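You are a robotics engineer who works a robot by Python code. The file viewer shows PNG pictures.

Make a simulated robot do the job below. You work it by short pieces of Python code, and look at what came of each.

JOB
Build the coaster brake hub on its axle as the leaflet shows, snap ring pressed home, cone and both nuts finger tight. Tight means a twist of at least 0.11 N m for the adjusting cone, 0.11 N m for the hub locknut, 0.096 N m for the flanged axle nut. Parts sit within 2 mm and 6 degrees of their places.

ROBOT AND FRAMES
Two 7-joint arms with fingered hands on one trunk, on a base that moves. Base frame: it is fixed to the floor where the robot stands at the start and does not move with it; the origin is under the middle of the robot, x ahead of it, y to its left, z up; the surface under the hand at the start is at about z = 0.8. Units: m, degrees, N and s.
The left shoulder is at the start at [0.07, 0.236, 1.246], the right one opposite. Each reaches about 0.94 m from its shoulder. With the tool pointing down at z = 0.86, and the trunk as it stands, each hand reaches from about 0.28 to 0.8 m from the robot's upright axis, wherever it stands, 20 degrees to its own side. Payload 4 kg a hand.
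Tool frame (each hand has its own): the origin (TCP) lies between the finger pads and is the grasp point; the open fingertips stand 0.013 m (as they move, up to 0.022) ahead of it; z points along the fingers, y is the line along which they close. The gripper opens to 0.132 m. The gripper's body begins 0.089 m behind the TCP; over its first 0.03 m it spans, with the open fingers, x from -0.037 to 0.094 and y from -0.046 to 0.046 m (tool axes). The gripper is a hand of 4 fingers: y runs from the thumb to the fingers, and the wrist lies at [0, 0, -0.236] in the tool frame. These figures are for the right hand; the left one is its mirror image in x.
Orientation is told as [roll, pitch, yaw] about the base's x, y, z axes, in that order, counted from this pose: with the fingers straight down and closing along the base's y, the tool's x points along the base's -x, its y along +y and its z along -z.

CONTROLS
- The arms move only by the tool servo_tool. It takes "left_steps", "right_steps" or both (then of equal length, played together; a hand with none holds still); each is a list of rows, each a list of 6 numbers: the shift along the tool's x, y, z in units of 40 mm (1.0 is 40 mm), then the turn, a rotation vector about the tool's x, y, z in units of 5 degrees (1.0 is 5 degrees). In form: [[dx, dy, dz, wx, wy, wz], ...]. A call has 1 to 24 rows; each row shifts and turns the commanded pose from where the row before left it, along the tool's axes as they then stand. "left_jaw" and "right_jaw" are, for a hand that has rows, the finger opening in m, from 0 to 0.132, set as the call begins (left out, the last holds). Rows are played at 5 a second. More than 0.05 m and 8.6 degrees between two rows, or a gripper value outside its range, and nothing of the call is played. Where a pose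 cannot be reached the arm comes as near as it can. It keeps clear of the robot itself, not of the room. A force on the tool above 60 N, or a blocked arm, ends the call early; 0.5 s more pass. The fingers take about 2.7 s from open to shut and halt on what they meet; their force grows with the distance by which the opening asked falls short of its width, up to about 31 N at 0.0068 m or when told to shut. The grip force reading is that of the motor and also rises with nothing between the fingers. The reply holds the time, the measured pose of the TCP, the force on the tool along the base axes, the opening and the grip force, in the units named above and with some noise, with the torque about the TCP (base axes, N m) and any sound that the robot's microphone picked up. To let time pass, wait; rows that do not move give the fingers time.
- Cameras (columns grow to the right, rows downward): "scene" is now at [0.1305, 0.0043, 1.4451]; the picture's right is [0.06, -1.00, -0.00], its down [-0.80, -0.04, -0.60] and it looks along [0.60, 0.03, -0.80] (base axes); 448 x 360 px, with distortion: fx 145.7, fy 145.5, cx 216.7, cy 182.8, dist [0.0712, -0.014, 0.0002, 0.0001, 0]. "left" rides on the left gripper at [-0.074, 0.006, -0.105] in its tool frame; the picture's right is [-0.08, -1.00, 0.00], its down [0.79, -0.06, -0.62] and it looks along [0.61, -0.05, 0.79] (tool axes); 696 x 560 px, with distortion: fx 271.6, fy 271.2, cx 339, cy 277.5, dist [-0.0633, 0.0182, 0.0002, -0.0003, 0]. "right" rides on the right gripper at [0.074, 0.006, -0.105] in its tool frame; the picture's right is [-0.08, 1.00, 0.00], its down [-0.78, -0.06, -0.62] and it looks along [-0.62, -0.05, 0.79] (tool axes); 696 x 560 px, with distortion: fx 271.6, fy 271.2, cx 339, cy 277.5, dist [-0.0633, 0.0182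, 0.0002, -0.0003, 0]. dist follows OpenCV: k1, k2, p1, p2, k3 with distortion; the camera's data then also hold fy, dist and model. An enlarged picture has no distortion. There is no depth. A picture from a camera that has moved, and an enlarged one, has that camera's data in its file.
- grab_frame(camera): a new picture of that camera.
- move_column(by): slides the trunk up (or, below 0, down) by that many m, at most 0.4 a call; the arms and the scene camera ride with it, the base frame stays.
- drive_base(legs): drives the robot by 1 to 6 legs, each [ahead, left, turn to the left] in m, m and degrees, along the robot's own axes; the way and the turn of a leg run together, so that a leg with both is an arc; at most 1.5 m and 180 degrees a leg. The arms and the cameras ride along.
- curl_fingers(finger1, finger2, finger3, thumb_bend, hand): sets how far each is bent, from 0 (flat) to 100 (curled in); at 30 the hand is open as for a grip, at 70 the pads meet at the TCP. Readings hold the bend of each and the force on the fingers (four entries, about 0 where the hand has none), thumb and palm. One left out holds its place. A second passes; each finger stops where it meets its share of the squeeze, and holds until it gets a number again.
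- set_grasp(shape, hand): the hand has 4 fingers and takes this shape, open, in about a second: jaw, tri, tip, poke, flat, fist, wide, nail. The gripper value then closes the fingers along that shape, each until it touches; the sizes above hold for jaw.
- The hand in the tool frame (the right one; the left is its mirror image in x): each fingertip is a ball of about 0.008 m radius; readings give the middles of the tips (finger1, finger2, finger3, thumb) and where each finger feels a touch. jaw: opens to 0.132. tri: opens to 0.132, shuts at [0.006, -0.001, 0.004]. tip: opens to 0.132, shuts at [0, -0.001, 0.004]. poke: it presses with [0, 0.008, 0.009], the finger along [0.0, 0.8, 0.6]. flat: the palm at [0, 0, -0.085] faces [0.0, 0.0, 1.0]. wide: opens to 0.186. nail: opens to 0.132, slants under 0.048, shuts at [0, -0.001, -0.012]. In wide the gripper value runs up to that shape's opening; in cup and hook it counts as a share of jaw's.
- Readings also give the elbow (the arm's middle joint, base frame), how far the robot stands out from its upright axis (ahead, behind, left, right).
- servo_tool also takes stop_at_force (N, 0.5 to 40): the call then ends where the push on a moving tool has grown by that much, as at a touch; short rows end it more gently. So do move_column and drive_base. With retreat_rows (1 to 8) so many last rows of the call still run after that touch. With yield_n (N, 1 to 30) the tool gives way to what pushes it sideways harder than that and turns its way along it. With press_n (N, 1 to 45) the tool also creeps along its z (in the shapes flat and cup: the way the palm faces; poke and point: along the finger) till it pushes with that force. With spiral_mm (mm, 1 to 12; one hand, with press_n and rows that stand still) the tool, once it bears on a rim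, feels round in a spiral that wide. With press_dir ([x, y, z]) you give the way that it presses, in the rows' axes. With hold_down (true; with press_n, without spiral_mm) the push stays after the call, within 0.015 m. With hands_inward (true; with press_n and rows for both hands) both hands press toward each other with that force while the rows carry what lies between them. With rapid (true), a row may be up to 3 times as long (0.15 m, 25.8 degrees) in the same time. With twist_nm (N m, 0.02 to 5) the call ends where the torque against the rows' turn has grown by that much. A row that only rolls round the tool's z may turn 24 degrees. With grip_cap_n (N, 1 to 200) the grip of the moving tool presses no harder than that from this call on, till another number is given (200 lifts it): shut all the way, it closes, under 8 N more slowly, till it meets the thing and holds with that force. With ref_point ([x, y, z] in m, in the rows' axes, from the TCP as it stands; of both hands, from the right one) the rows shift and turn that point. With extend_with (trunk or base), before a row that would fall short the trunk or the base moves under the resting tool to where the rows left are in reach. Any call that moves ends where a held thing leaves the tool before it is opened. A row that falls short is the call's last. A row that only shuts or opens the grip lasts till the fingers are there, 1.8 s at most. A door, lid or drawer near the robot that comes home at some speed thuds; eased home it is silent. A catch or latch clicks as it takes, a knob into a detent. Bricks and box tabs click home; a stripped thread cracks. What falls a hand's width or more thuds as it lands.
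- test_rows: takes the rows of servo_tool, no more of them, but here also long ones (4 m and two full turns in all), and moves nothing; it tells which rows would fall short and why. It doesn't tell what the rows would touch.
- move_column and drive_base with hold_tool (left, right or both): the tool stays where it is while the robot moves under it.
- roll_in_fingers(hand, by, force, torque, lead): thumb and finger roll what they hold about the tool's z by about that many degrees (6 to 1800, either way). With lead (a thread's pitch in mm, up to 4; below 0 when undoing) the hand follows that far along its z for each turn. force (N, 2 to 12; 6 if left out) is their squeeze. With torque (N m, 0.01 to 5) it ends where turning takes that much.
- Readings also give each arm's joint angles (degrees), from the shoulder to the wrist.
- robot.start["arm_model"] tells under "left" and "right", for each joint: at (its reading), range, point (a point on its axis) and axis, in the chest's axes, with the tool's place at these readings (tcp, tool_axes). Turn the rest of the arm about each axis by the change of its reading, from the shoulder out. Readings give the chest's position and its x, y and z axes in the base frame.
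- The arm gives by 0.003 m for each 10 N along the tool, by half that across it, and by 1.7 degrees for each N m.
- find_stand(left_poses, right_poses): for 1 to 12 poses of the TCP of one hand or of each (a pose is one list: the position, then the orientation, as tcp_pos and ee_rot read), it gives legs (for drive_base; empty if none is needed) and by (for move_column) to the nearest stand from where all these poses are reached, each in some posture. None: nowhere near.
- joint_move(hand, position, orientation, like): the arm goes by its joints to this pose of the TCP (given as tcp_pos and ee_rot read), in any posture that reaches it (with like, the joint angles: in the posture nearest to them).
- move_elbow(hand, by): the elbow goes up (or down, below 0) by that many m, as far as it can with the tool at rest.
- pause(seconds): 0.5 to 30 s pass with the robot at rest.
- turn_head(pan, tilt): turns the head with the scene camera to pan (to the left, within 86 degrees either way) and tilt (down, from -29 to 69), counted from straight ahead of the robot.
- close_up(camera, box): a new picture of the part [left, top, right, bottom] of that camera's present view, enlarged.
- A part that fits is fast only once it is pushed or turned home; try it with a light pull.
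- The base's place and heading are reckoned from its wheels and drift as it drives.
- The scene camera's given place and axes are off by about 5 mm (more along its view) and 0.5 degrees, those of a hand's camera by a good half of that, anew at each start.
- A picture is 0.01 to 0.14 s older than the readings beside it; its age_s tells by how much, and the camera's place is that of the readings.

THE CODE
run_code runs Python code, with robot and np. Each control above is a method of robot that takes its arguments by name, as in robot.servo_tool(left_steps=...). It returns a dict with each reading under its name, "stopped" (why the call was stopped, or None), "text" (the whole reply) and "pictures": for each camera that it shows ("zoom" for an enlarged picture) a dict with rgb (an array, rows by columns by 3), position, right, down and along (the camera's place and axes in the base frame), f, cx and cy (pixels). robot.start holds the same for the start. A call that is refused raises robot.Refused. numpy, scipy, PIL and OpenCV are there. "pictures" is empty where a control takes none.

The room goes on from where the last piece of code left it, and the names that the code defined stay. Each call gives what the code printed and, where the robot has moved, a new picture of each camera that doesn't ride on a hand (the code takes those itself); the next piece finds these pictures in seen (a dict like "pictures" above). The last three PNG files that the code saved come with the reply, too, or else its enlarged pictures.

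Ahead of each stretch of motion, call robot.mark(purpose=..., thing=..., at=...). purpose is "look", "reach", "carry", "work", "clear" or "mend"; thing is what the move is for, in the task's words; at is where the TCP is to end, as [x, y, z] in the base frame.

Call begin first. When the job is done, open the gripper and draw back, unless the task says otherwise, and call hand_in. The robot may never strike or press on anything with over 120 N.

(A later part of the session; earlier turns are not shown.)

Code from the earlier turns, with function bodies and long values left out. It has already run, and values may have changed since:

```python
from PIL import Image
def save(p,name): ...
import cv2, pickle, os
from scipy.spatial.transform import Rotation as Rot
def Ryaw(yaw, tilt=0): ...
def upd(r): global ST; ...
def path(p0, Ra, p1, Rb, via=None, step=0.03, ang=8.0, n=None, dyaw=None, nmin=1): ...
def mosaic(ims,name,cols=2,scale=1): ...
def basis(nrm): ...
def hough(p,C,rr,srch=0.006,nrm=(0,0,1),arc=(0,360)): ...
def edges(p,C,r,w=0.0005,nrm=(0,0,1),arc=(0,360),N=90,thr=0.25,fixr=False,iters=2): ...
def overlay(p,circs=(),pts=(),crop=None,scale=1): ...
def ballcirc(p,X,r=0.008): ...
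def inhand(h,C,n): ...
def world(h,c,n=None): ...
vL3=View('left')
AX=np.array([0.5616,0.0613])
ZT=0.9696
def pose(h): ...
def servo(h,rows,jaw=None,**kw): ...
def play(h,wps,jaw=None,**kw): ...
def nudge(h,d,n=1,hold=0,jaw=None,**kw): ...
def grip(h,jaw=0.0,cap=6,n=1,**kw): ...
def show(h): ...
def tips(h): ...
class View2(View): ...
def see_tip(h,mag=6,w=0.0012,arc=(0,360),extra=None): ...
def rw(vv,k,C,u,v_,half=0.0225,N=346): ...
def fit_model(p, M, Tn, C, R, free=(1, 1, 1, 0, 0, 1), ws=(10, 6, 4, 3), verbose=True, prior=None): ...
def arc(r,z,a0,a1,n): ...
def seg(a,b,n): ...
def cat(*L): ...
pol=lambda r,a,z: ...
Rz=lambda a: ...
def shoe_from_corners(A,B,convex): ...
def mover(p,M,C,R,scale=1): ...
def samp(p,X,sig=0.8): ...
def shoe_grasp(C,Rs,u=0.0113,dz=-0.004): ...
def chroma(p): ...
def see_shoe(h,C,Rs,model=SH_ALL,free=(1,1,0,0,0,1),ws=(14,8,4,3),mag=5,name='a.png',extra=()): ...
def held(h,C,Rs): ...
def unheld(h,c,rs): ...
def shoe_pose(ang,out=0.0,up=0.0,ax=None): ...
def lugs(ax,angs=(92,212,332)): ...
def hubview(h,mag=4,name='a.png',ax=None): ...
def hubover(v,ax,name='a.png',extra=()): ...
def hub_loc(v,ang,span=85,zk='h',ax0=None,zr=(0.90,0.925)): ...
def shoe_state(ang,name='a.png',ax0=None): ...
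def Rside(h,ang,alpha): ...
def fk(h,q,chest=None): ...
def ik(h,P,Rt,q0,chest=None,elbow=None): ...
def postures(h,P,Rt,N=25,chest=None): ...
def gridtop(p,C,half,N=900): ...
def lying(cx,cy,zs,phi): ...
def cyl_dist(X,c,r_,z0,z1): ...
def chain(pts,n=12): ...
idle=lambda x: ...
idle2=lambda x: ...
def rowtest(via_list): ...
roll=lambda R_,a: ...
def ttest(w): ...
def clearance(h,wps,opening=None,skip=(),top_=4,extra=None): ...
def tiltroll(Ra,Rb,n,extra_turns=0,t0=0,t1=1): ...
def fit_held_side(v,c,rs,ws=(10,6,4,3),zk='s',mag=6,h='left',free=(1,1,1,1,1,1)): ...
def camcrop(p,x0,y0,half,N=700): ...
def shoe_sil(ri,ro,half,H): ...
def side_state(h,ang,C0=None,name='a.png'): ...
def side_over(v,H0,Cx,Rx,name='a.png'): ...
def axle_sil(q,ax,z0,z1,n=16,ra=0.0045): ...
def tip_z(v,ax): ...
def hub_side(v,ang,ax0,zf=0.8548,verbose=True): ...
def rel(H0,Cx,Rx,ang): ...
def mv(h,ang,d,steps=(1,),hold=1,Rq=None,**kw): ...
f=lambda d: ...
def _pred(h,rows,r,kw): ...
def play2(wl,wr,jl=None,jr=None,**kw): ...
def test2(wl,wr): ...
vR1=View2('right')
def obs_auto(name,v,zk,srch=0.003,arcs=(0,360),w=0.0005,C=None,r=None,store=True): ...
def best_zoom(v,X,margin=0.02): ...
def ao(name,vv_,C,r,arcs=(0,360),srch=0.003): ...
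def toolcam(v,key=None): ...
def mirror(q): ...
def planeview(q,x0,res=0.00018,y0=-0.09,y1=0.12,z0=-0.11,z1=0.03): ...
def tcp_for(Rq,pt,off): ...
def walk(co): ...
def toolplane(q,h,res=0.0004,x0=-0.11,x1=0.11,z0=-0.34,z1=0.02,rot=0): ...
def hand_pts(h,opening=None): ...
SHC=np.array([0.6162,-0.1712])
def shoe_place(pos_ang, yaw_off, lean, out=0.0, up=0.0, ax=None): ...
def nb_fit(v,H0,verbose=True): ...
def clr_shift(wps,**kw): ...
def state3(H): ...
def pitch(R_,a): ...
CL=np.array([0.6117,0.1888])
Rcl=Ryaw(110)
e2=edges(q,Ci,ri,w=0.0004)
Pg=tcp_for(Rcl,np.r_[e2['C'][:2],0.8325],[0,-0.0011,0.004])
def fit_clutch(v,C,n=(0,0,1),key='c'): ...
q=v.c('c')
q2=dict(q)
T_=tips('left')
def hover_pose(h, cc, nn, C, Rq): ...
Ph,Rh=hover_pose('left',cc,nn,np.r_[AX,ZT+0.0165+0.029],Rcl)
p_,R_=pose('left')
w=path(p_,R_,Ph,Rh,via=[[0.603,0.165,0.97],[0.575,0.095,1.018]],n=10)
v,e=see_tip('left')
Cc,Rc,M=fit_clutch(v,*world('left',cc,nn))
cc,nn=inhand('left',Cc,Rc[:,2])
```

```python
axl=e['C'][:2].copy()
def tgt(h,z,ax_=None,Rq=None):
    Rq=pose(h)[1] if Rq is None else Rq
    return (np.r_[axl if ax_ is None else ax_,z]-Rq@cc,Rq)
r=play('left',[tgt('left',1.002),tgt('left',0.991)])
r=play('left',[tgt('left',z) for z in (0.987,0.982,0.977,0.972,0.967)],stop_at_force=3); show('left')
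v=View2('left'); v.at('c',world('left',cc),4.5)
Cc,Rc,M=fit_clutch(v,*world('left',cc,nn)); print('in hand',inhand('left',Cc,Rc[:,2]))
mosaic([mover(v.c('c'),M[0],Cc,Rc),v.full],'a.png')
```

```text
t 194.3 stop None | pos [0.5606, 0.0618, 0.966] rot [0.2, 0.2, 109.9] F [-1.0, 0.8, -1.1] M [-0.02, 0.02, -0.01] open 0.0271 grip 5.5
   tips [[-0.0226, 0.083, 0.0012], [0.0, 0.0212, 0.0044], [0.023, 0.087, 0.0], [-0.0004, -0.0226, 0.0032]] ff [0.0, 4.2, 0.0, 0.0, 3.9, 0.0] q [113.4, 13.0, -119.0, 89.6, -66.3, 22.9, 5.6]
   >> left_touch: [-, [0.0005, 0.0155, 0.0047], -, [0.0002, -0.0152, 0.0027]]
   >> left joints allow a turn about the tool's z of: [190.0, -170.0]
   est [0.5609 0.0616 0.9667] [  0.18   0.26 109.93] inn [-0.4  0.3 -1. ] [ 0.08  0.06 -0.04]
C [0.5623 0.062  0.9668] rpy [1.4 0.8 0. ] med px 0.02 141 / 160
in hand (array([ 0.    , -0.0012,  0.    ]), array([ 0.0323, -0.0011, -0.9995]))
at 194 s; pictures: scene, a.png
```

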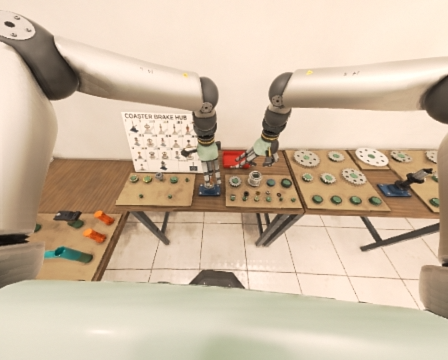

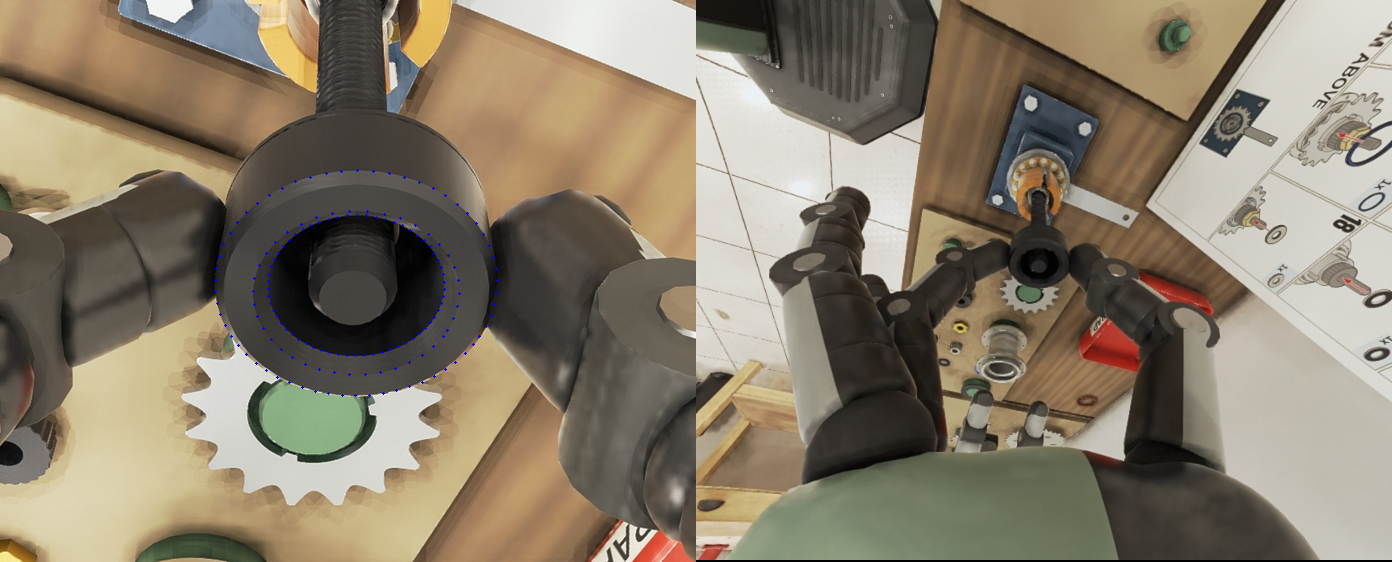

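```python
v.at('t',np.r_[AX,ZT],6); qt=v.c('t'); Ct,rt=hough(qt,np.r_[axl,ZT],(0.0034,0.0036),srch=0.0015); et=edges(qt,Ct,0.0035,w=0.0003); print(et['C'],et['r'],et['n'])
axl=axl+Rz(110)[:2,0]*0.0004
r=play('left',[tgt('left',z) for z in (0.958,0.946,0.934,0.924,0.917,0.914)]+[tgt('left',0.914)],stop_at_force=3); show('left')
v=View2('left'); v.at('c',world('left',cc)+[0,0,-0.015],4)
Cc,Rc,M=fit_clutch(v,*world('left',cc,nn)); print('in hand',inhand('left',Cc,Rc[:,2]))
vs=View2('scene'); vs.at('h',np.r_[AX,0.89],6)
mosaic([mover(v.c('c'),M[0],Cc,Rc),cv2.resize(vs.z['h']['rgb'],None,fx=1.55,fy=1.55,interpolation=cv2.INTER_CUBIC)],'a.png')
```

```text
[0.5617 0.0625 0.9696] 0.0035318632324877453 75
t 196.8 stop None | pos [0.5611, 0.0625, 0.9132] rot [0.2, 0.2, 109.9] F [0.3, -0.4, 0.4] M [0.01, -0.01, 0.03] open 0.0264 grip 4.4
   tips [[-0.0226, 0.083, 0.0012], [0.0003, 0.0221, 0.0055], [0.023, 0.087, 0.0], [-0.0002, -0.0213, 0.0022]] ff [0.0, 3.5, 0.0, 0.1, 3.6, 0.0] q [107.9, 12.5, -120.7, 88.5, -63.3, 18.0, 5.5]
   >> left_touch: [-, [-0.0001, 0.0154, 0.004], -, [-0.0001, -0.0145, 0.0034]]
   >> left joints allow a turn about the tool's z of: [190.0, -170.0]
   est [0.5609 0.062  0.9138] [  0.2    0.24 109.91] inn [ 0.3  0.6 -0.8] [ 0.05  0.01 -0.02]
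C [0.5609 0.0613 0.9121] rpy [-1.  -4.3  0.1] med px 0.71 130 / 160
in hand (array([0.0006, 0.0001, 0.0018]), array([-0.0383,  0.0693, -0.9969]))
at 197 s; pictures: scene, a.png
```

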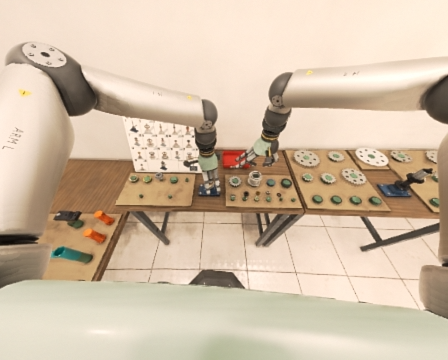

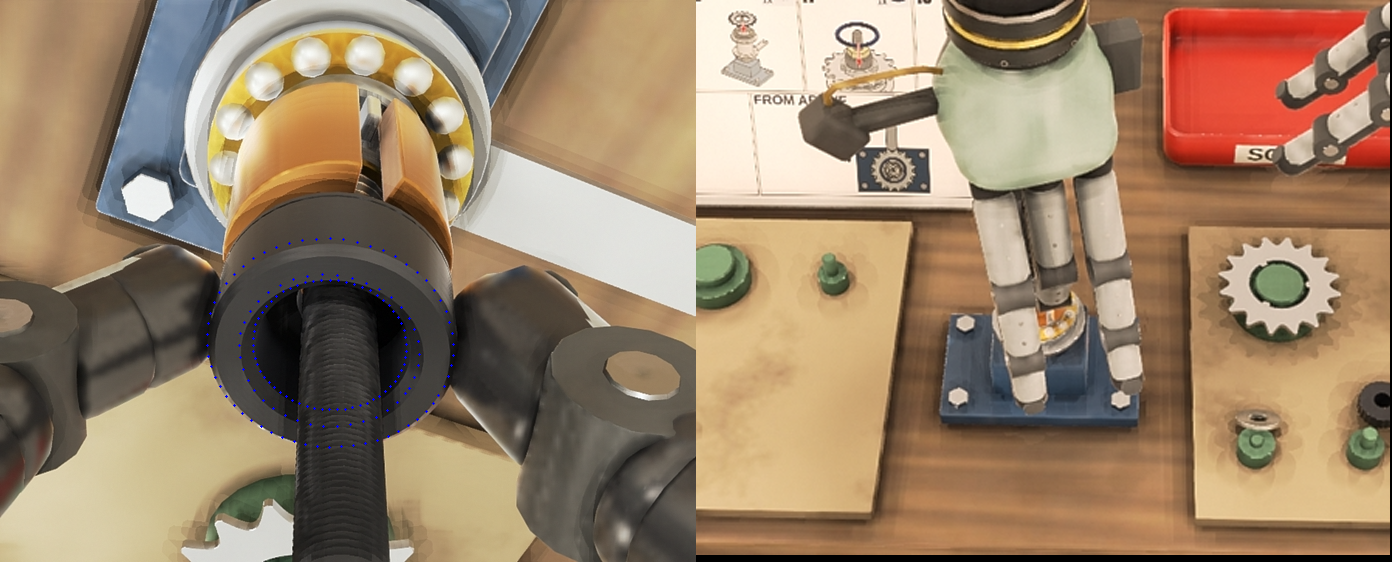

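```python
axl=axl+Rz(200)[:2,0]*0.0006
r=play('left',[tgt('left',z) for z in (0.912,0.910,0.9085,0.9072)]+[tgt('left',0.9072)]*2,stop_at_force=1.8); show('left')
v=View2('left'); v.at('c',world('left',cc)+[0,0,-0.012],4.5)
def fit_clutch2(v,C,n):
    q=v.c('c'); a,b,n=basis(n); Rm=np.stack([a,np.cross(n,a),n],1); az=np.degrees(np.arctan2(*(q['position'][:2]-C[:2])[::-1]))
    M=cat(arc(0.0094,0,az-140,az+140,50),arc(0.0109,0.0015,az-140,az+140,40),arc(0.0150,0.0005,az-150,az+150,60))
    Cc,Rc=fit_model(q,*M,C,Rm,free=(1,1,1,1,1,0),ws=(8,5,3,2)); return Cc,Rc,M
Cc,Rc,M=fit_clutch2(v,*world('left',cc+[0,0.0006,0],nn)); print('in hand',inhand('left',Cc,Rc[:,2]))
mosaic([mover(v.c('c'),M[0],Cc,Rc,1.6)],'a.png',cols=1)
```

```text
t 198.0 stop stopped in row 4 (left hand): the force on the tool changed by as much as was asked; the commanded pose now lies on the row's line, as far along as the tool got | pos [0.5597, 0.0611, 0.9112] rot [0.2, 0.3, 109.9] F [1.3, 0.7, -0.3] M [0.0, -0.01, -0.03] open 0.0258 grip 4.8
   tips [[-0.0226, 0.083, 0.0012], [0.0002, 0.021, 0.0059], [0.023, 0.087, 0.0], [-0.0002, -0.0213, 0.0022]] ff [0.0, 3.7, 0.0, 0.0, 4.3, 0.0] q [107.5, 12.3, -120.7, 88.4, -63.2, 17.8, 5.6]
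   >> left_touch: [-, [0.0007, 0.0151, 0.0047], -, [-0.0006, -0.0147, 0.0033]]
   >> left joints allow a turn about the tool's z of: [190.0, -170.0]
   >> stopped in row 4 (left hand): the force on the tool changed by as much as was asked; the commanded pose now lies on the row's line, as far along as the tool got
   est [0.5601 0.0615 0.9112] [  0.21   0.29 109.9 ] inn [-0.6 -0.6  4. ] [-0.04 -0.07 -0.02]
C [0.5608 0.0615 0.9109] rpy [ 3.  -1.7 -0. ] med px 0.09 136 / 150
in hand (array([ 0.    , -0.0005,  0.0004]), array([ 0.044 ,  0.0495, -0.9978]))
at 198 s; pictures: scene, a.png
```

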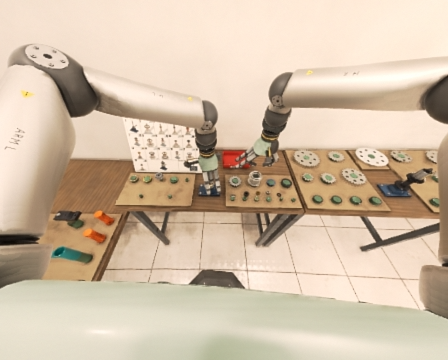

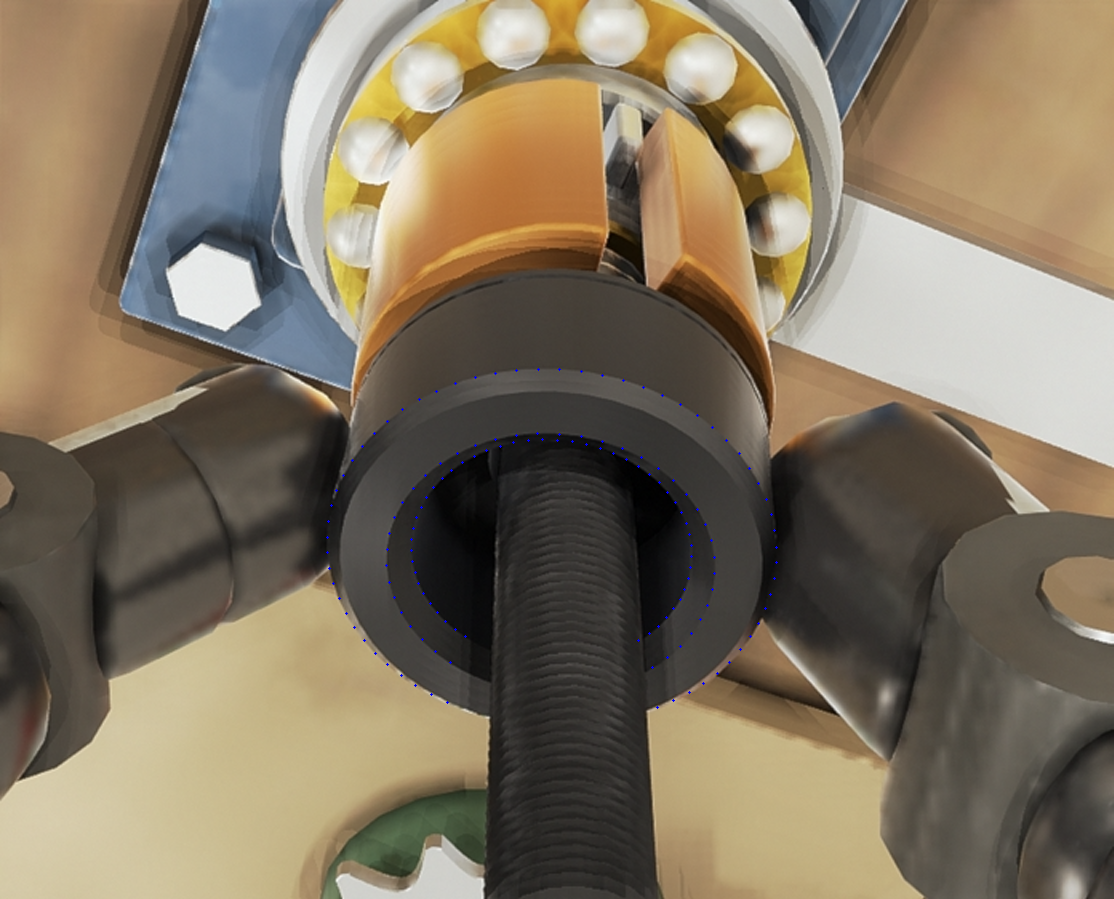

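```python
p_,R_=pose('left')
w=[(p_+np.array(d)/1000,R_) for d in ([0.45,0.6,-0.5],[0.45,0.6,-2],[0.45,0.6,-3.5])]
r=play('left',w+[w[-1]]*3,stop_at_force=2.5); show('left')
v=View2('left'); v.at('c',world('left',cc)+[0,0,-0.012],4.5)
Cc,Rc,M=fit_clutch2(v,*world('left',cc+[0,0.0006,0],nn)); print('in hand',inhand('left',Cc,Rc[:,2]))
mosaic([mover(v.c('c'),M[0],Cc,Rc,1.6)],'a.png',cols=1)
```

```text
t 199.4 stop None | pos [0.5606, 0.0611, 0.9085] rot [0.2, 0.3, 109.9] F [0.5, 0.2, 1.2] M [0.03, 0.05, 0.0] open 0.0254 grip 5.0
   tips [[-0.0226, 0.083, 0.0012], [0.0002, 0.021, 0.0059], [0.023, 0.087, 0.0], [-0.0002, -0.0213, 0.0022]] ff [0.0, 4.2, 0.0, 0.0, 4.3, 0.0] q [107.2, 12.3, -120.8, 88.2, -63.0, 17.6, 5.4]
   >> left_touch: [-, [0.0003, 0.0142, 0.006], -, [-0.0009, -0.0153, 0.0039]]
   >> left joints allow a turn about the tool's z of: [190.0, -170.0]
   est [0.5607 0.0618 0.908 ] [  0.2    0.28 109.91] inn [-0.2 -0.9  0.7] [-0.02 -0.01 -0.01]
C [0.5613 0.0616 0.9083] rpy [ 1.8 -1.1 -0. ] med px 0.03 137 / 150
in hand (array([ 0.    , -0.0006,  0.0001]), array([ 0.0282,  0.0322, -0.9991]))
at 199 s; pictures: scene, a.png
```

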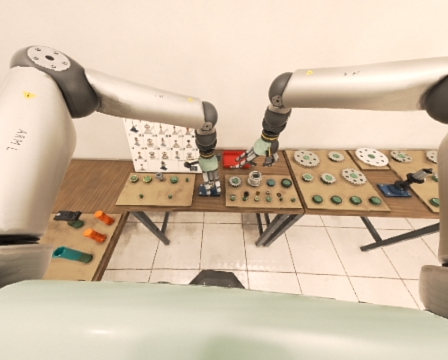

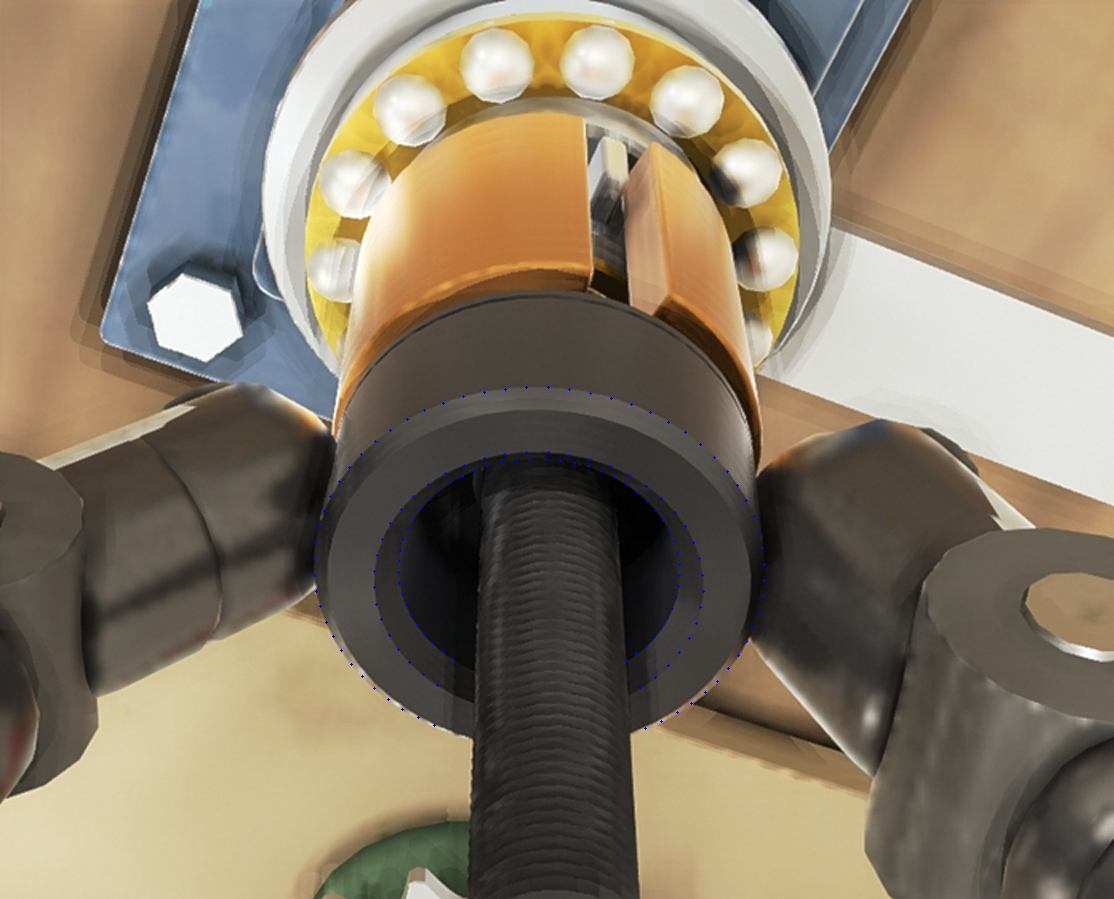

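```python
robot.mark(purpose='clear',thing='clutch cone',at=[0.57,0.12,1.0])
r=servo('left',[np.zeros(6)],0.042); show('left')
v=View2('left'); v.at('c',np.r_[AX,0.895],4.5)
Cc,Rc,M=fit_clutch2(v,Cc,np.array([0,0,1.]))
mosaic([mover(v.c('c'),M[0],Cc,Rc,1.6)],'a.png',cols=1)
vSh=View2('right'); vSh.at('s',np.r_[SHC,0.855],3.5); save(vSh.z['s'],'b.png'); print(vSh.c()['position'])
```

```text
t 201.1 stop None | pos [0.5606, 0.0616, 0.9082] rot [0.2, 0.3, 109.9] F [0.6, 1.3, 0.3] M [-0.01, 0.0, -0.01] open 0.0423 grip 0.1
   tips [[-0.0232, 0.099, -0.0107], [0.0007, 0.0287, 0.005], [0.0233, 0.1012, -0.011], [-0.0005, -0.0305, 0.0047]] ff [0.1, 0.0, 0.0, 0.1, 0.0, 0.0] q [107.1, 12.4, -120.9, 88.2, -63.0, 17.5, 5.4]
   >> left joints allow a turn about the tool's z of: [190.0, -170.0]
   est [0.5607 0.0614 0.9084] [  0.21   0.29 109.91] inn [-0.1  0.2 -0.2] [-0.01 -0.03 -0.02]
C [0.5615 0.0613 0.9083] rpy [ 0.2 -0.  -0. ] med px 0.07 139 / 150
[ 0.5232 -0.1587  1.0702]
at 201 s; pictures: scene, a.png, b.png
```

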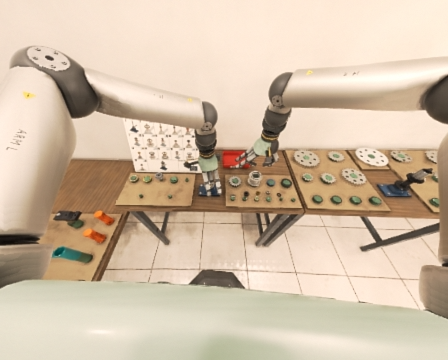

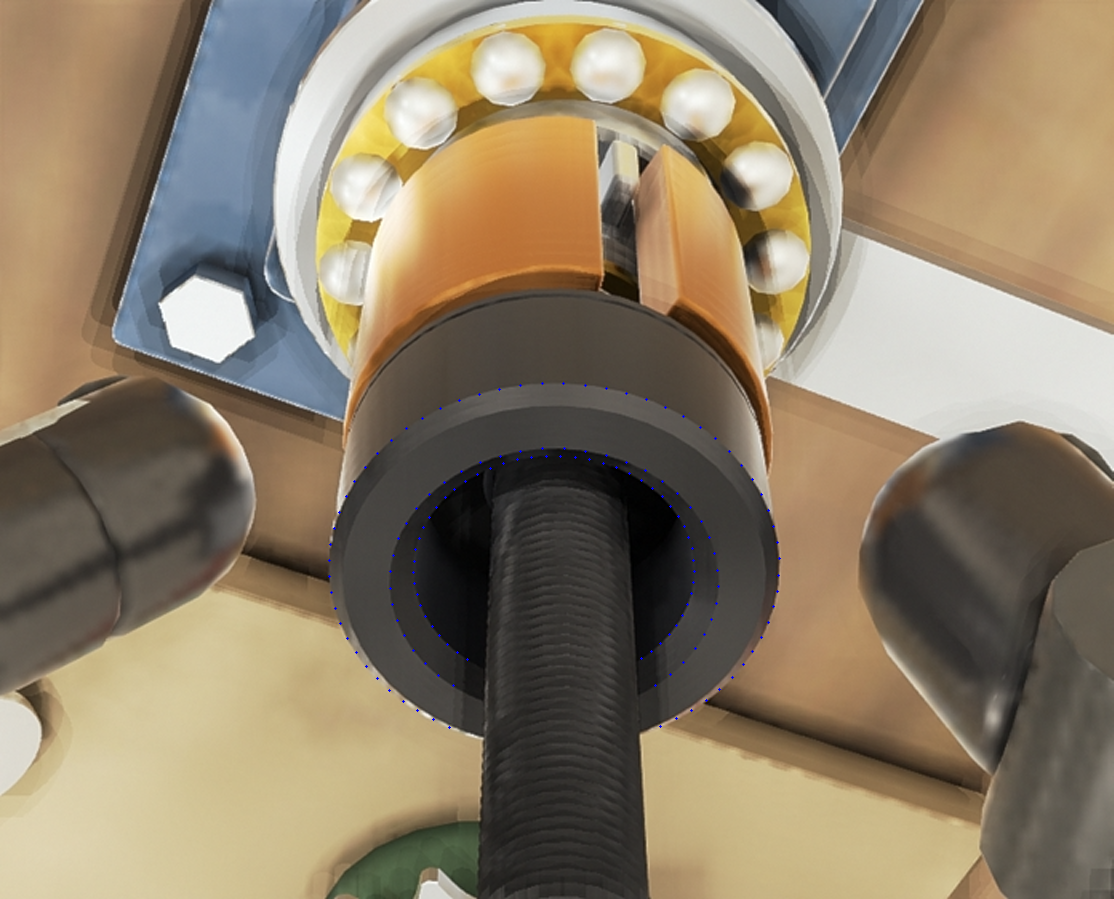

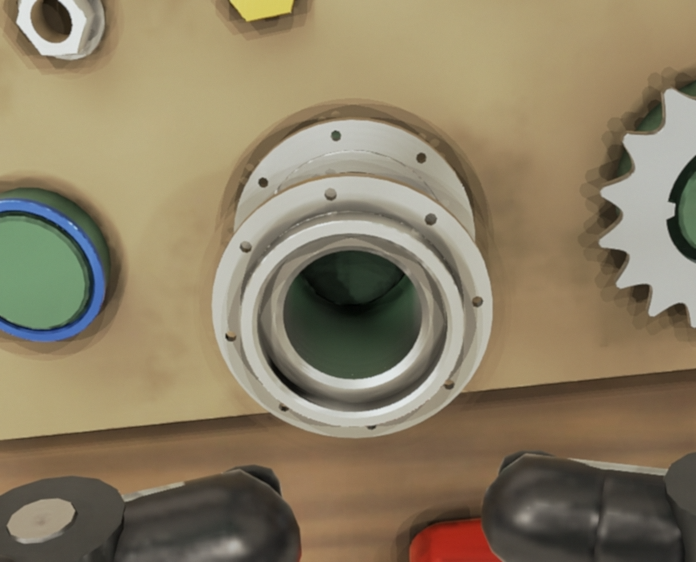

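```python
vSh.at('s5',np.r_[SHC,0.862],5.5)
q=vSh.c('s5')
res={}
for name,z,rr,arcs in [('rim',0.8785,(0.0245,0.0255),(0,360)),('fl',0.871,(0.0315,0.0325),(0,360)),('bore',0.870,(0.0155,0.0163),(-110,110)),('lfl',0.829,(0.0315,0.0325),(110,240))]:
    Ch,rh=hough(q,np.r_[SHC,z],rr,srch=0.004,arc=arcs); e=edges(q,Ch,rh,w=0.0004,arc=arcs); res[name]=e; print(name,e['C'],round(e['r']*1000,2),e['n'],e['N'],round(e['rms'],3))
Image.fromarray(overlay(q,[(e['C'],e['r']) for e in res.values()],scale=2)).save('a.png')
for vv_ in (vR1,vL3):
    qq=vv_.c('shell')
    for name,z,rr,arcs in [('rim',0.8785,(0.0245,0.0255),(0,360)),('fl',0.871,(0.0315,0.0325),(0,360)),('bore',0.870,(0.0155,0.0163),(0,360)),('lfl',0.829,(0.0315,0.0325),(70,240) if vv_ is vR1 else (20,180))]:
        Ch,rh=hough(qq,np.r_[SHC,z],rr,srch=0.004,arc=arcs); e=edges(qq,Ch,rh,w=0.0004,arc=arcs); print(vv_.id,name,e['C'],round(e['r']*1000,2),e['n'],e['N'],round(e['rms'],3))
```

```text
rim [ 0.6157 -0.1697  0.8785] 25.09 77 90 0.038
fl [ 0.6165 -0.1698  0.871 ] 32.41 89 90 0.032
bore [ 0.6165 -0.1698  0.87  ] 16.14 52 55 0.028
lfl [ 0.6159 -0.1698  0.829 ] 32.37 27 33 0.034
78 rim [ 0.6165 -0.1713  0.8785] 25.07 62 90 0.057
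78 fl [ 0.6178 -0.1718  0.871 ] 32.27 64 90 0.046
78 bore [ 0.6179 -0.1719  0.87  ] 16.08 82 90 0.039
78 lfl [ 0.6165 -0.1713  0.829 ] 32.09 38 43 0.044
16 rim [ 0.6164 -0.171   0.8785] 24.99 73 90 0.04
16 fl [ 0.6167 -0.1724  0.871 ] 32.18 80 90 0.034
16 bore [ 0.6168 -0.1726  0.87  ] 16.06 81 90 0.028
16 lfl [ 0.6164 -0.1711  0.829 ] 32.06 39 40 0.03
at 201 s; pictures: a.png
```

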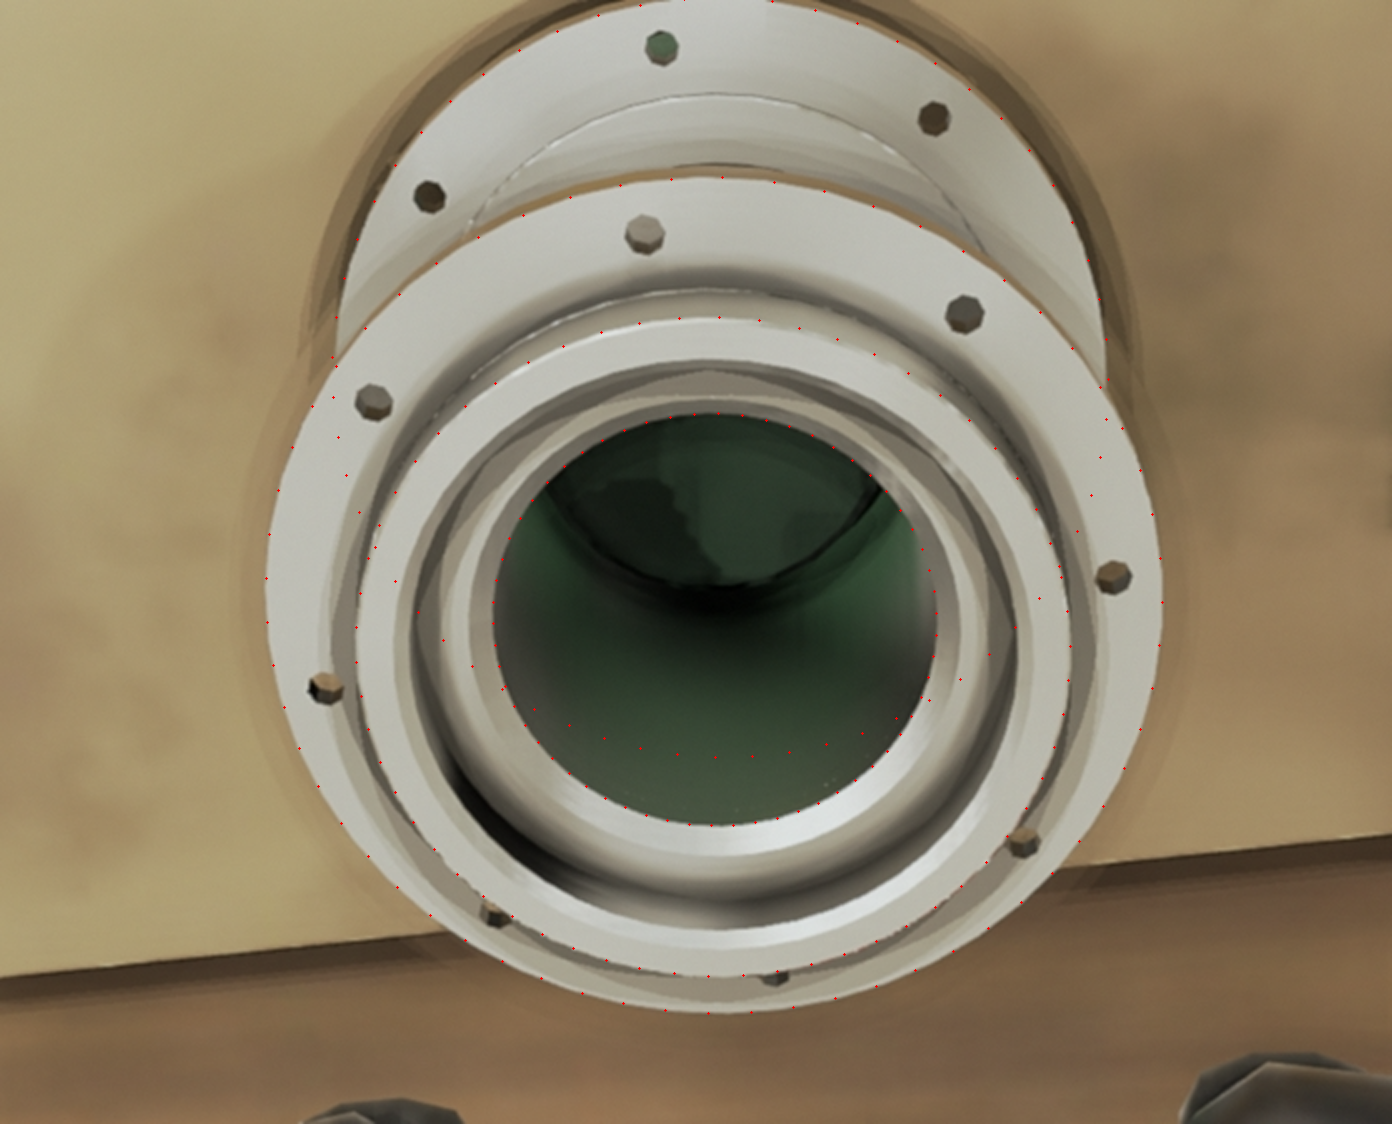

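```python
SHv=np.array([0.6157,-0.1698])
SH_M=cat(arc(0.025,0,0,355,60),arc(0.032,-0.0059,0,355,72),arc(0.016,-0.0068,0,355,40))
upd(robot.set_grasp(shape='jaw',hand='right'))
RA=np.array([0.602,0.469]); Rra=Ryaw(95); Rsh=Ryaw(0)
p_,R_=pose('left')
wl=[(p_+[0,0,0.012],R_),(p_+[0,0.002,0.032],R_)]+path(p_+[0,0.002,0.032],R_,np.r_[RA,0.875],Rra,via=[[0.556,0.09,0.975],[0.575,0.25,0.975],[0.598,0.44,0.92]],n=17)
clearance('left',wl,top_=4)
Pg=tcp_for(Rsh,np.r_[SHv,0.8465],[0,-0.001,0.004])
wr=[pose('right')]*7+path(*pose('right'),Pg+[0,0,0.045],Rsh,via=[Pg+[0,0,0.07]],n=12)
test2(wl,wr)
robot.mark(purpose='reach',thing='hub shell',at=[float(x) for x in Pg])
r=play2(wl,wr,jr=0.082); show('left'); show('right')
v=View2('right'); v.at('s',np.r_[SHv,0.865],2.6); q=v.c('s')
Cs,Rs_=fit_model(q,*SH_M,np.r_[SHv,0.8785],np.eye(3),free=(1,1,1,1,1,0),ws=(12,8,4,3)); print(inhand('right',Cs,Rs_[:,2]))
vA=View2('left'); vA.at('r',np.r_[RA,0.823],4)
mosaic([mover(q,SH_M[0],Cs,Rs_),vA.z['r']],'a.png')
```

```text
clear: [('axle', np.float64(15.2), 0, 'ttip'), ('shoes', np.float64(17.1), 0, 'ttip'), ('retA', np.float64(33.4), 18, 'ttip'), ('flange', np.float64(42.4), 0, 'ttip')]
    ['every row is in reach']
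t 207.0 stop None | pos [0.6013, 0.469, 0.8742] rot [-0.2, -0.3, 95.1] F [-0.5, 0.0, 1.2] M [-0.04, -0.03, 0.0] open 0.0423 grip 0.0
   tips [[-0.0231, 0.0988, -0.0095], [0.0007, 0.0287, 0.005], [0.0233, 0.1012, -0.011], [-0.0005, -0.0305, 0.0047]] ff [0.1, 0.0, 0.0, 0.0, 0.1, 0.0] q [102.7, 47.0, -127.3, 66.2, -67.2, 18.4, -64.8]
   >> left joints allow a turn about the tool's z of: [110.0, -240.0]
   >> right joints allow a turn about the tool's z of: [120.0, -240.0]
   est [0.6014 0.469  0.8743] [-0.17 -0.25 95.08] inn [-0.7 -0.  -0.8] [ 0.32 -0.17  0.1 ]
t 207.0 stop None | pos [0.6166, -0.168, 0.8941] rot [0.0, 0.1, 0.2] F [-0.7, -0.6, -0.2] M [0.01, -0.03, 0.01] open 0.0822 grip 0.0
   tips [[0.023, 0.0489, 0.0053], [0.0002, 0.0492, 0.005], [-0.0233, 0.0491, 0.0049], [0.0001, -0.0508, 0.0047]] ff [0.0, 0.0, 0.0, 0.0, 0.0, 0.0] q [104.3, 21.1, -122.8, 78.4, -65.2, 18.4, 57.3]
   >> left joints allow a turn about the tool's z of: [110.0, -240.0]
   >> right joints allow a turn about the tool's z of: [120.0, -240.0]
   est [ 0.6161 -0.1685  0.8949] [-0.    0.04  0.09] inn [ 0.9  0.8 -1.4] [-0.   0.1  0.2]
C [ 0.6163 -0.1704  0.879 ] rpy [-0.1 -0.  -0. ] med px 0.02 172 / 172
(array([ 0.    , -0.0019,  0.016 ]), array([ 0.0016,  0.0015, -1.    ]))
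at 207 s; pictures: scene, a.png
```

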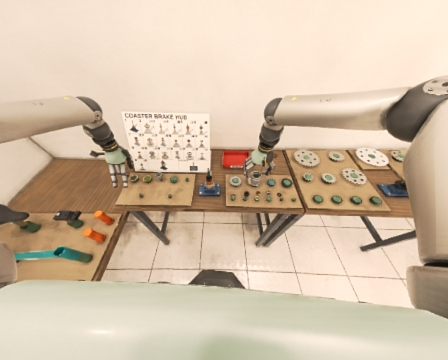

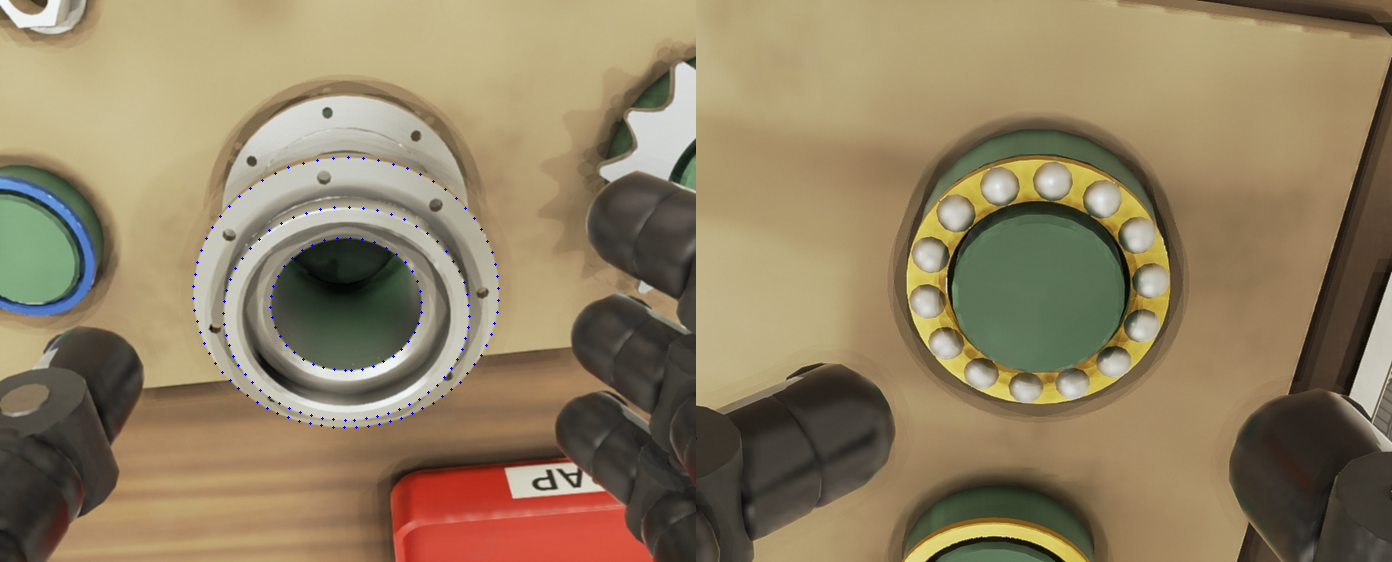

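```python
p_,R_=pose('right'); Pg=tcp_for(R_,Cs,[0,-0.001,-0.028])
r=play('right',[(Pg+[0,0,z],R_) for z in (0.032,0.016,0.004,0)]); show('right')
r=grip('right',0.0,12,n=2)
v=View2('right'); v.at('s',np.r_[SHv,0.87],2.0); q=v.c('s')
Cs,Rs_=fit_model(q,*SH_M,Cs,np.eye(3),free=(1,1,1,1,1,0),ws=(12,8,4,3)); print(inhand('right',Cs,Rs_[:,2]))
mosaic([mover(q,SH_M[0],Cs,Rs_),v.full],'a.png')
```

```text
t 208.1 stop None | pos [0.6172, -0.1699, 0.8501] rot [-0.1, 0.1, 0.2] F [-0.8, 0.0, -0.2] M [0.01, 0.02, 0.02] open 0.0822 grip 0.1
   tips [[0.023, 0.0489, 0.0053], [0.0002, 0.0492, 0.005], [-0.0233, 0.0491, 0.0049], [0.0001, -0.0508, 0.0047]] ff [0.0, 0.0, 0.0, 0.1, 0.0, 0.0] q [100.0, 19.9, -124.8, 76.0, -61.3, 16.3, 57.3]
   >> right joints allow a turn about the tool's z of: [120.0, -240.0]
   est [ 0.6165 -0.1695  0.8508] [-0.02  0.08  0.13] inn [ 0.9 -0.5 -0.9] [-0.13  0.03  0.1 ]
t 210.8 stop None | pos [0.6172, -0.1697, 0.8506] rot [0.0, 0.1, 0.2] F [-0.1, -0.8, -0.2] M [0.01, -0.05, -0.02] open 0.0361 grip 0.2
   tips [[0.0233, 0.0137, 0.0059], [-0.0003, 0.027, 0.0058], [-0.0236, 0.0134, 0.0052], [0.0002, -0.036, 0.0044]] ff [0.4, 0.0, 0.2, 0.1, 0.6, 0.0] q [100.0, 19.9, -124.7, 76.1, -61.2, 16.3, 57.3]
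   >> right_touch: [[0.0168, 0.0089, 0.0053], -, -, [-0.0013, -0.0329, -0.0199]]
   >> right joints allow a turn about the tool's z of: [120.0, -240.0]
   est [ 0.6167 -0.1696  0.8507] [-0.01  0.09  0.15] inn [ 0.7 -0.2 -0.2] [0.02 0.02 0.07]
C [ 0.6169 -0.1706  0.8786] rpy [-0.  -0.1 -0. ] med px 0.47 172 / 172
(array([ 0.0001, -0.0012, -0.0277]), array([ 0.0034,  0.0007, -1.    ]))
at 211 s; pictures: scene, a.png
```

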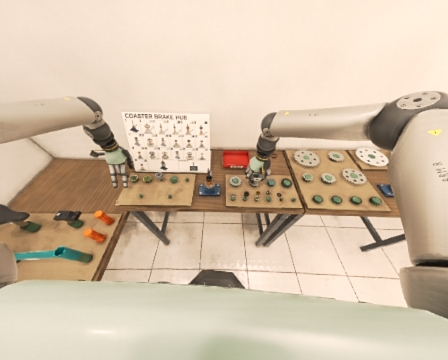

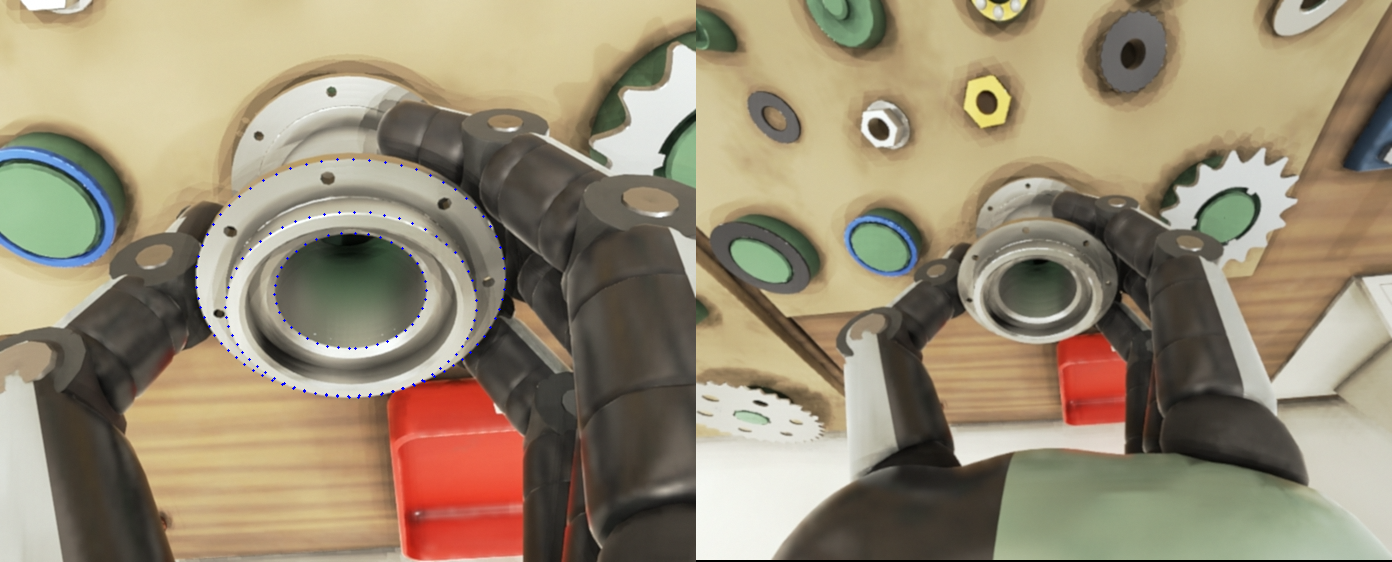

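```python
robot.mark(purpose='mend',thing='hub shell',at=[0.6167,-0.1696,0.875])
p_,R_=pose('right')
r=servo('right',[np.zeros(6)],0.076); show('right')
r=play('right',[(p_+[0,0,z],R_) for z in (0.012,0.022,0.0248,0.0248)]); show('right')
v=View2('right'); v.at('s',np.r_[SHv,0.87],2.2); q=v.c('s')
Cs,Rs_=fit_model(q,*SH_M,Cs,np.eye(3),free=(1,1,1,1,1,0),ws=(12,8,4,3)); print(inhand('right',Cs,Rs_[:,2]))
mosaic([mover(q,SH_M[0],Cs,Rs_),v.full],'a.png')
```

```text
t 212.0 stop None | pos [0.6156, -0.1679, 0.852] rot [0.0, 0.1, 0.2] F [-0.4, -0.4, -0.4] M [-0.02, 0.0, 0.04] open 0.0753 grip 0.1
   tips [[0.0225, 0.0463, 0.0052], [-0.0009, 0.0455, 0.0051], [-0.0229, 0.0454, 0.0053], [-0.0001, -0.0475, 0.0033]] ff [0.0, 0.1, 0.1, 0.0, 0.0, 0.0] q [100.0, 19.9, -124.8, 76.1, -61.3, 16.3, 57.3]
   >> right joints allow a turn about the tool's z of: [120.0, -240.0]
   est [ 0.6167 -0.1691  0.851 ] [0.02 0.09 0.17] inn [-1.3  1.4  1.2] [-0.02  0.02  0.05]
t 213.0 stop None | pos [0.6174, -0.1688, 0.8747] rot [0.0, 0.1, 0.2] F [0.2, 0.2, -1.2] M [0.01, -0.03, 0.0] open 0.0753 grip 0.1
   tips [[0.0225, 0.0463, 0.0052], [0.0004, 0.0466, 0.0047], [-0.0229, 0.0454, 0.0053], [-0.0001, -0.0475, 0.0033]] ff [0.0, 0.0, 0.0, 0.0, 0.1, 0.0] q [102.3, 20.5, -123.8, 77.2, -63.3, 17.4, 57.2]
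   >> right joints allow a turn about the tool's z of: [120.0, -240.0]
   est [ 0.617  -0.1692  0.8754] [0.02 0.09 0.17] inn [ 0.5  0.5 -0.9] [-0.02  0.02  0.05]
C [ 0.6163 -0.1704  0.8791] rpy [0. 0. 0.] med px 0.05 172 / 172
(array([ 0.0009, -0.0013, -0.0036]), array([ 0.0013, -0.0001, -1.    ]))
at 213 s; pictures: scene, a.png
```

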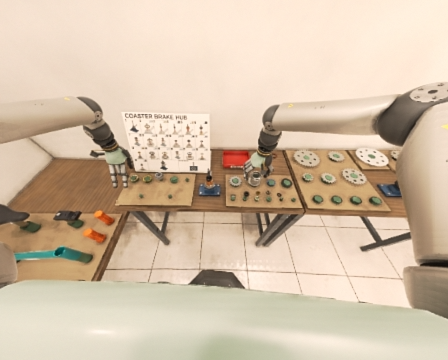

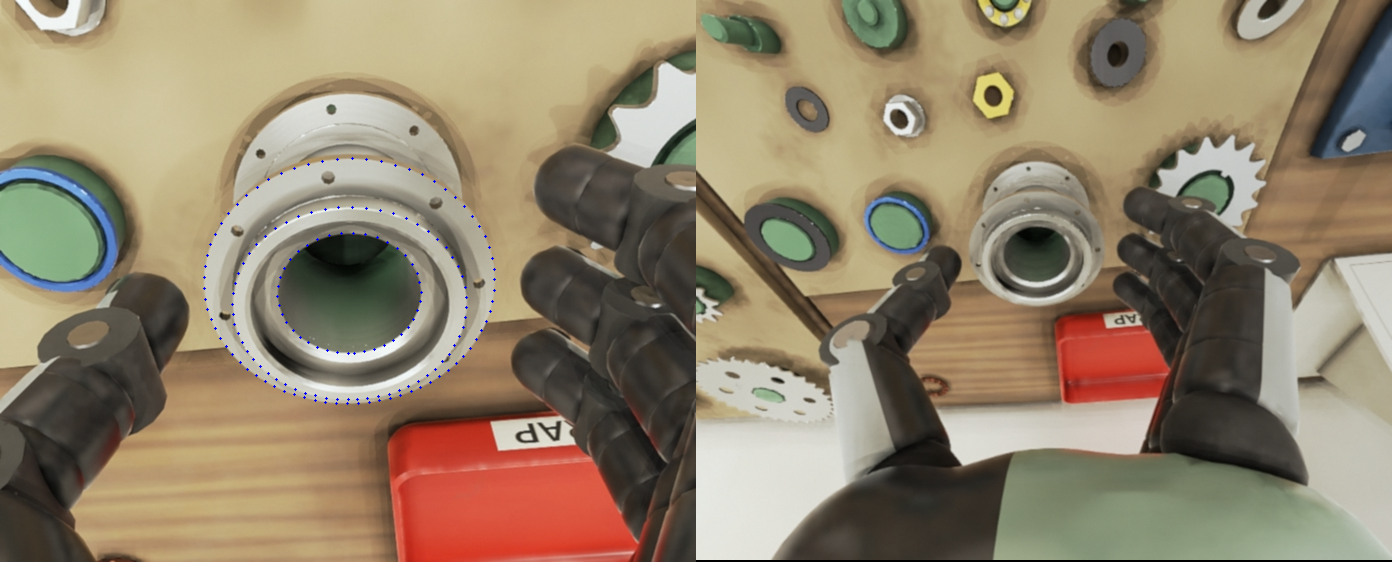

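```python
robot.mark(purpose='reach',thing='hub shell',at=[0.6163,-0.1692,0.875])
r=servo('right',[[0.0008/0.04,0,0,0,0,0]]+[np.zeros(6)]*7,0.0,grip_cap_n=10); show('right')
v=View2('right'); v.at('s',np.r_[SHv,0.87],2.2); q=v.c('s')
Cs,Rs_=fit_model(q,*SH_M,Cs,np.eye(3),free=(1,1,1,1,1,0),ws=(12,8,4,3)); print(inhand('right',Cs,Rs_[:,2]))
mosaic([mover(q,SH_M[0],Cs,Rs_),v.full],'a.png')
```

```text
t 215.4 stop None | pos [0.6153, -0.1693, 0.8749] rot [-0.1, 0.1, 0.2] F [0.0, -0.2, -0.1] M [0.03, -0.02, -0.04] open 0.0532 grip 10.2
   tips [[0.0234, 0.0287, 0.0053], [-0.0004, 0.0369, 0.0049], [-0.0231, 0.029, 0.0046], [0.0006, -0.0405, 0.0032]] ff [3.8, 3.4, 3.6, 0.0, 9.9, 0.1] q [102.3, 20.6, -123.7, 77.4, -63.4, 17.4, 57.3]
   >> right_touch: [[0.0191, 0.0236, 0.0058], [0.0007, 0.031, 0.0051], [-0.0194, 0.0235, 0.0035], [-0.0011, -0.0327, 0.0034]]
   >> right joints allow a turn about the tool's z of: [120.0, -240.0]
   est [ 0.6163 -0.1691  0.8754] [-0.02  0.09  0.17] inn [-1.2 -0.2 -0.6] [-0.12  0.01  0.05]
C [ 0.6161 -0.1703  0.8788] rpy [ 0.  -0.1 -0. ] med px 0.41 167 / 172
(array([ 0.0002, -0.0012, -0.0034]), array([ 0.0037, -0.0009, -1.    ]))
at 215 s; pictures: scene, a.png
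```

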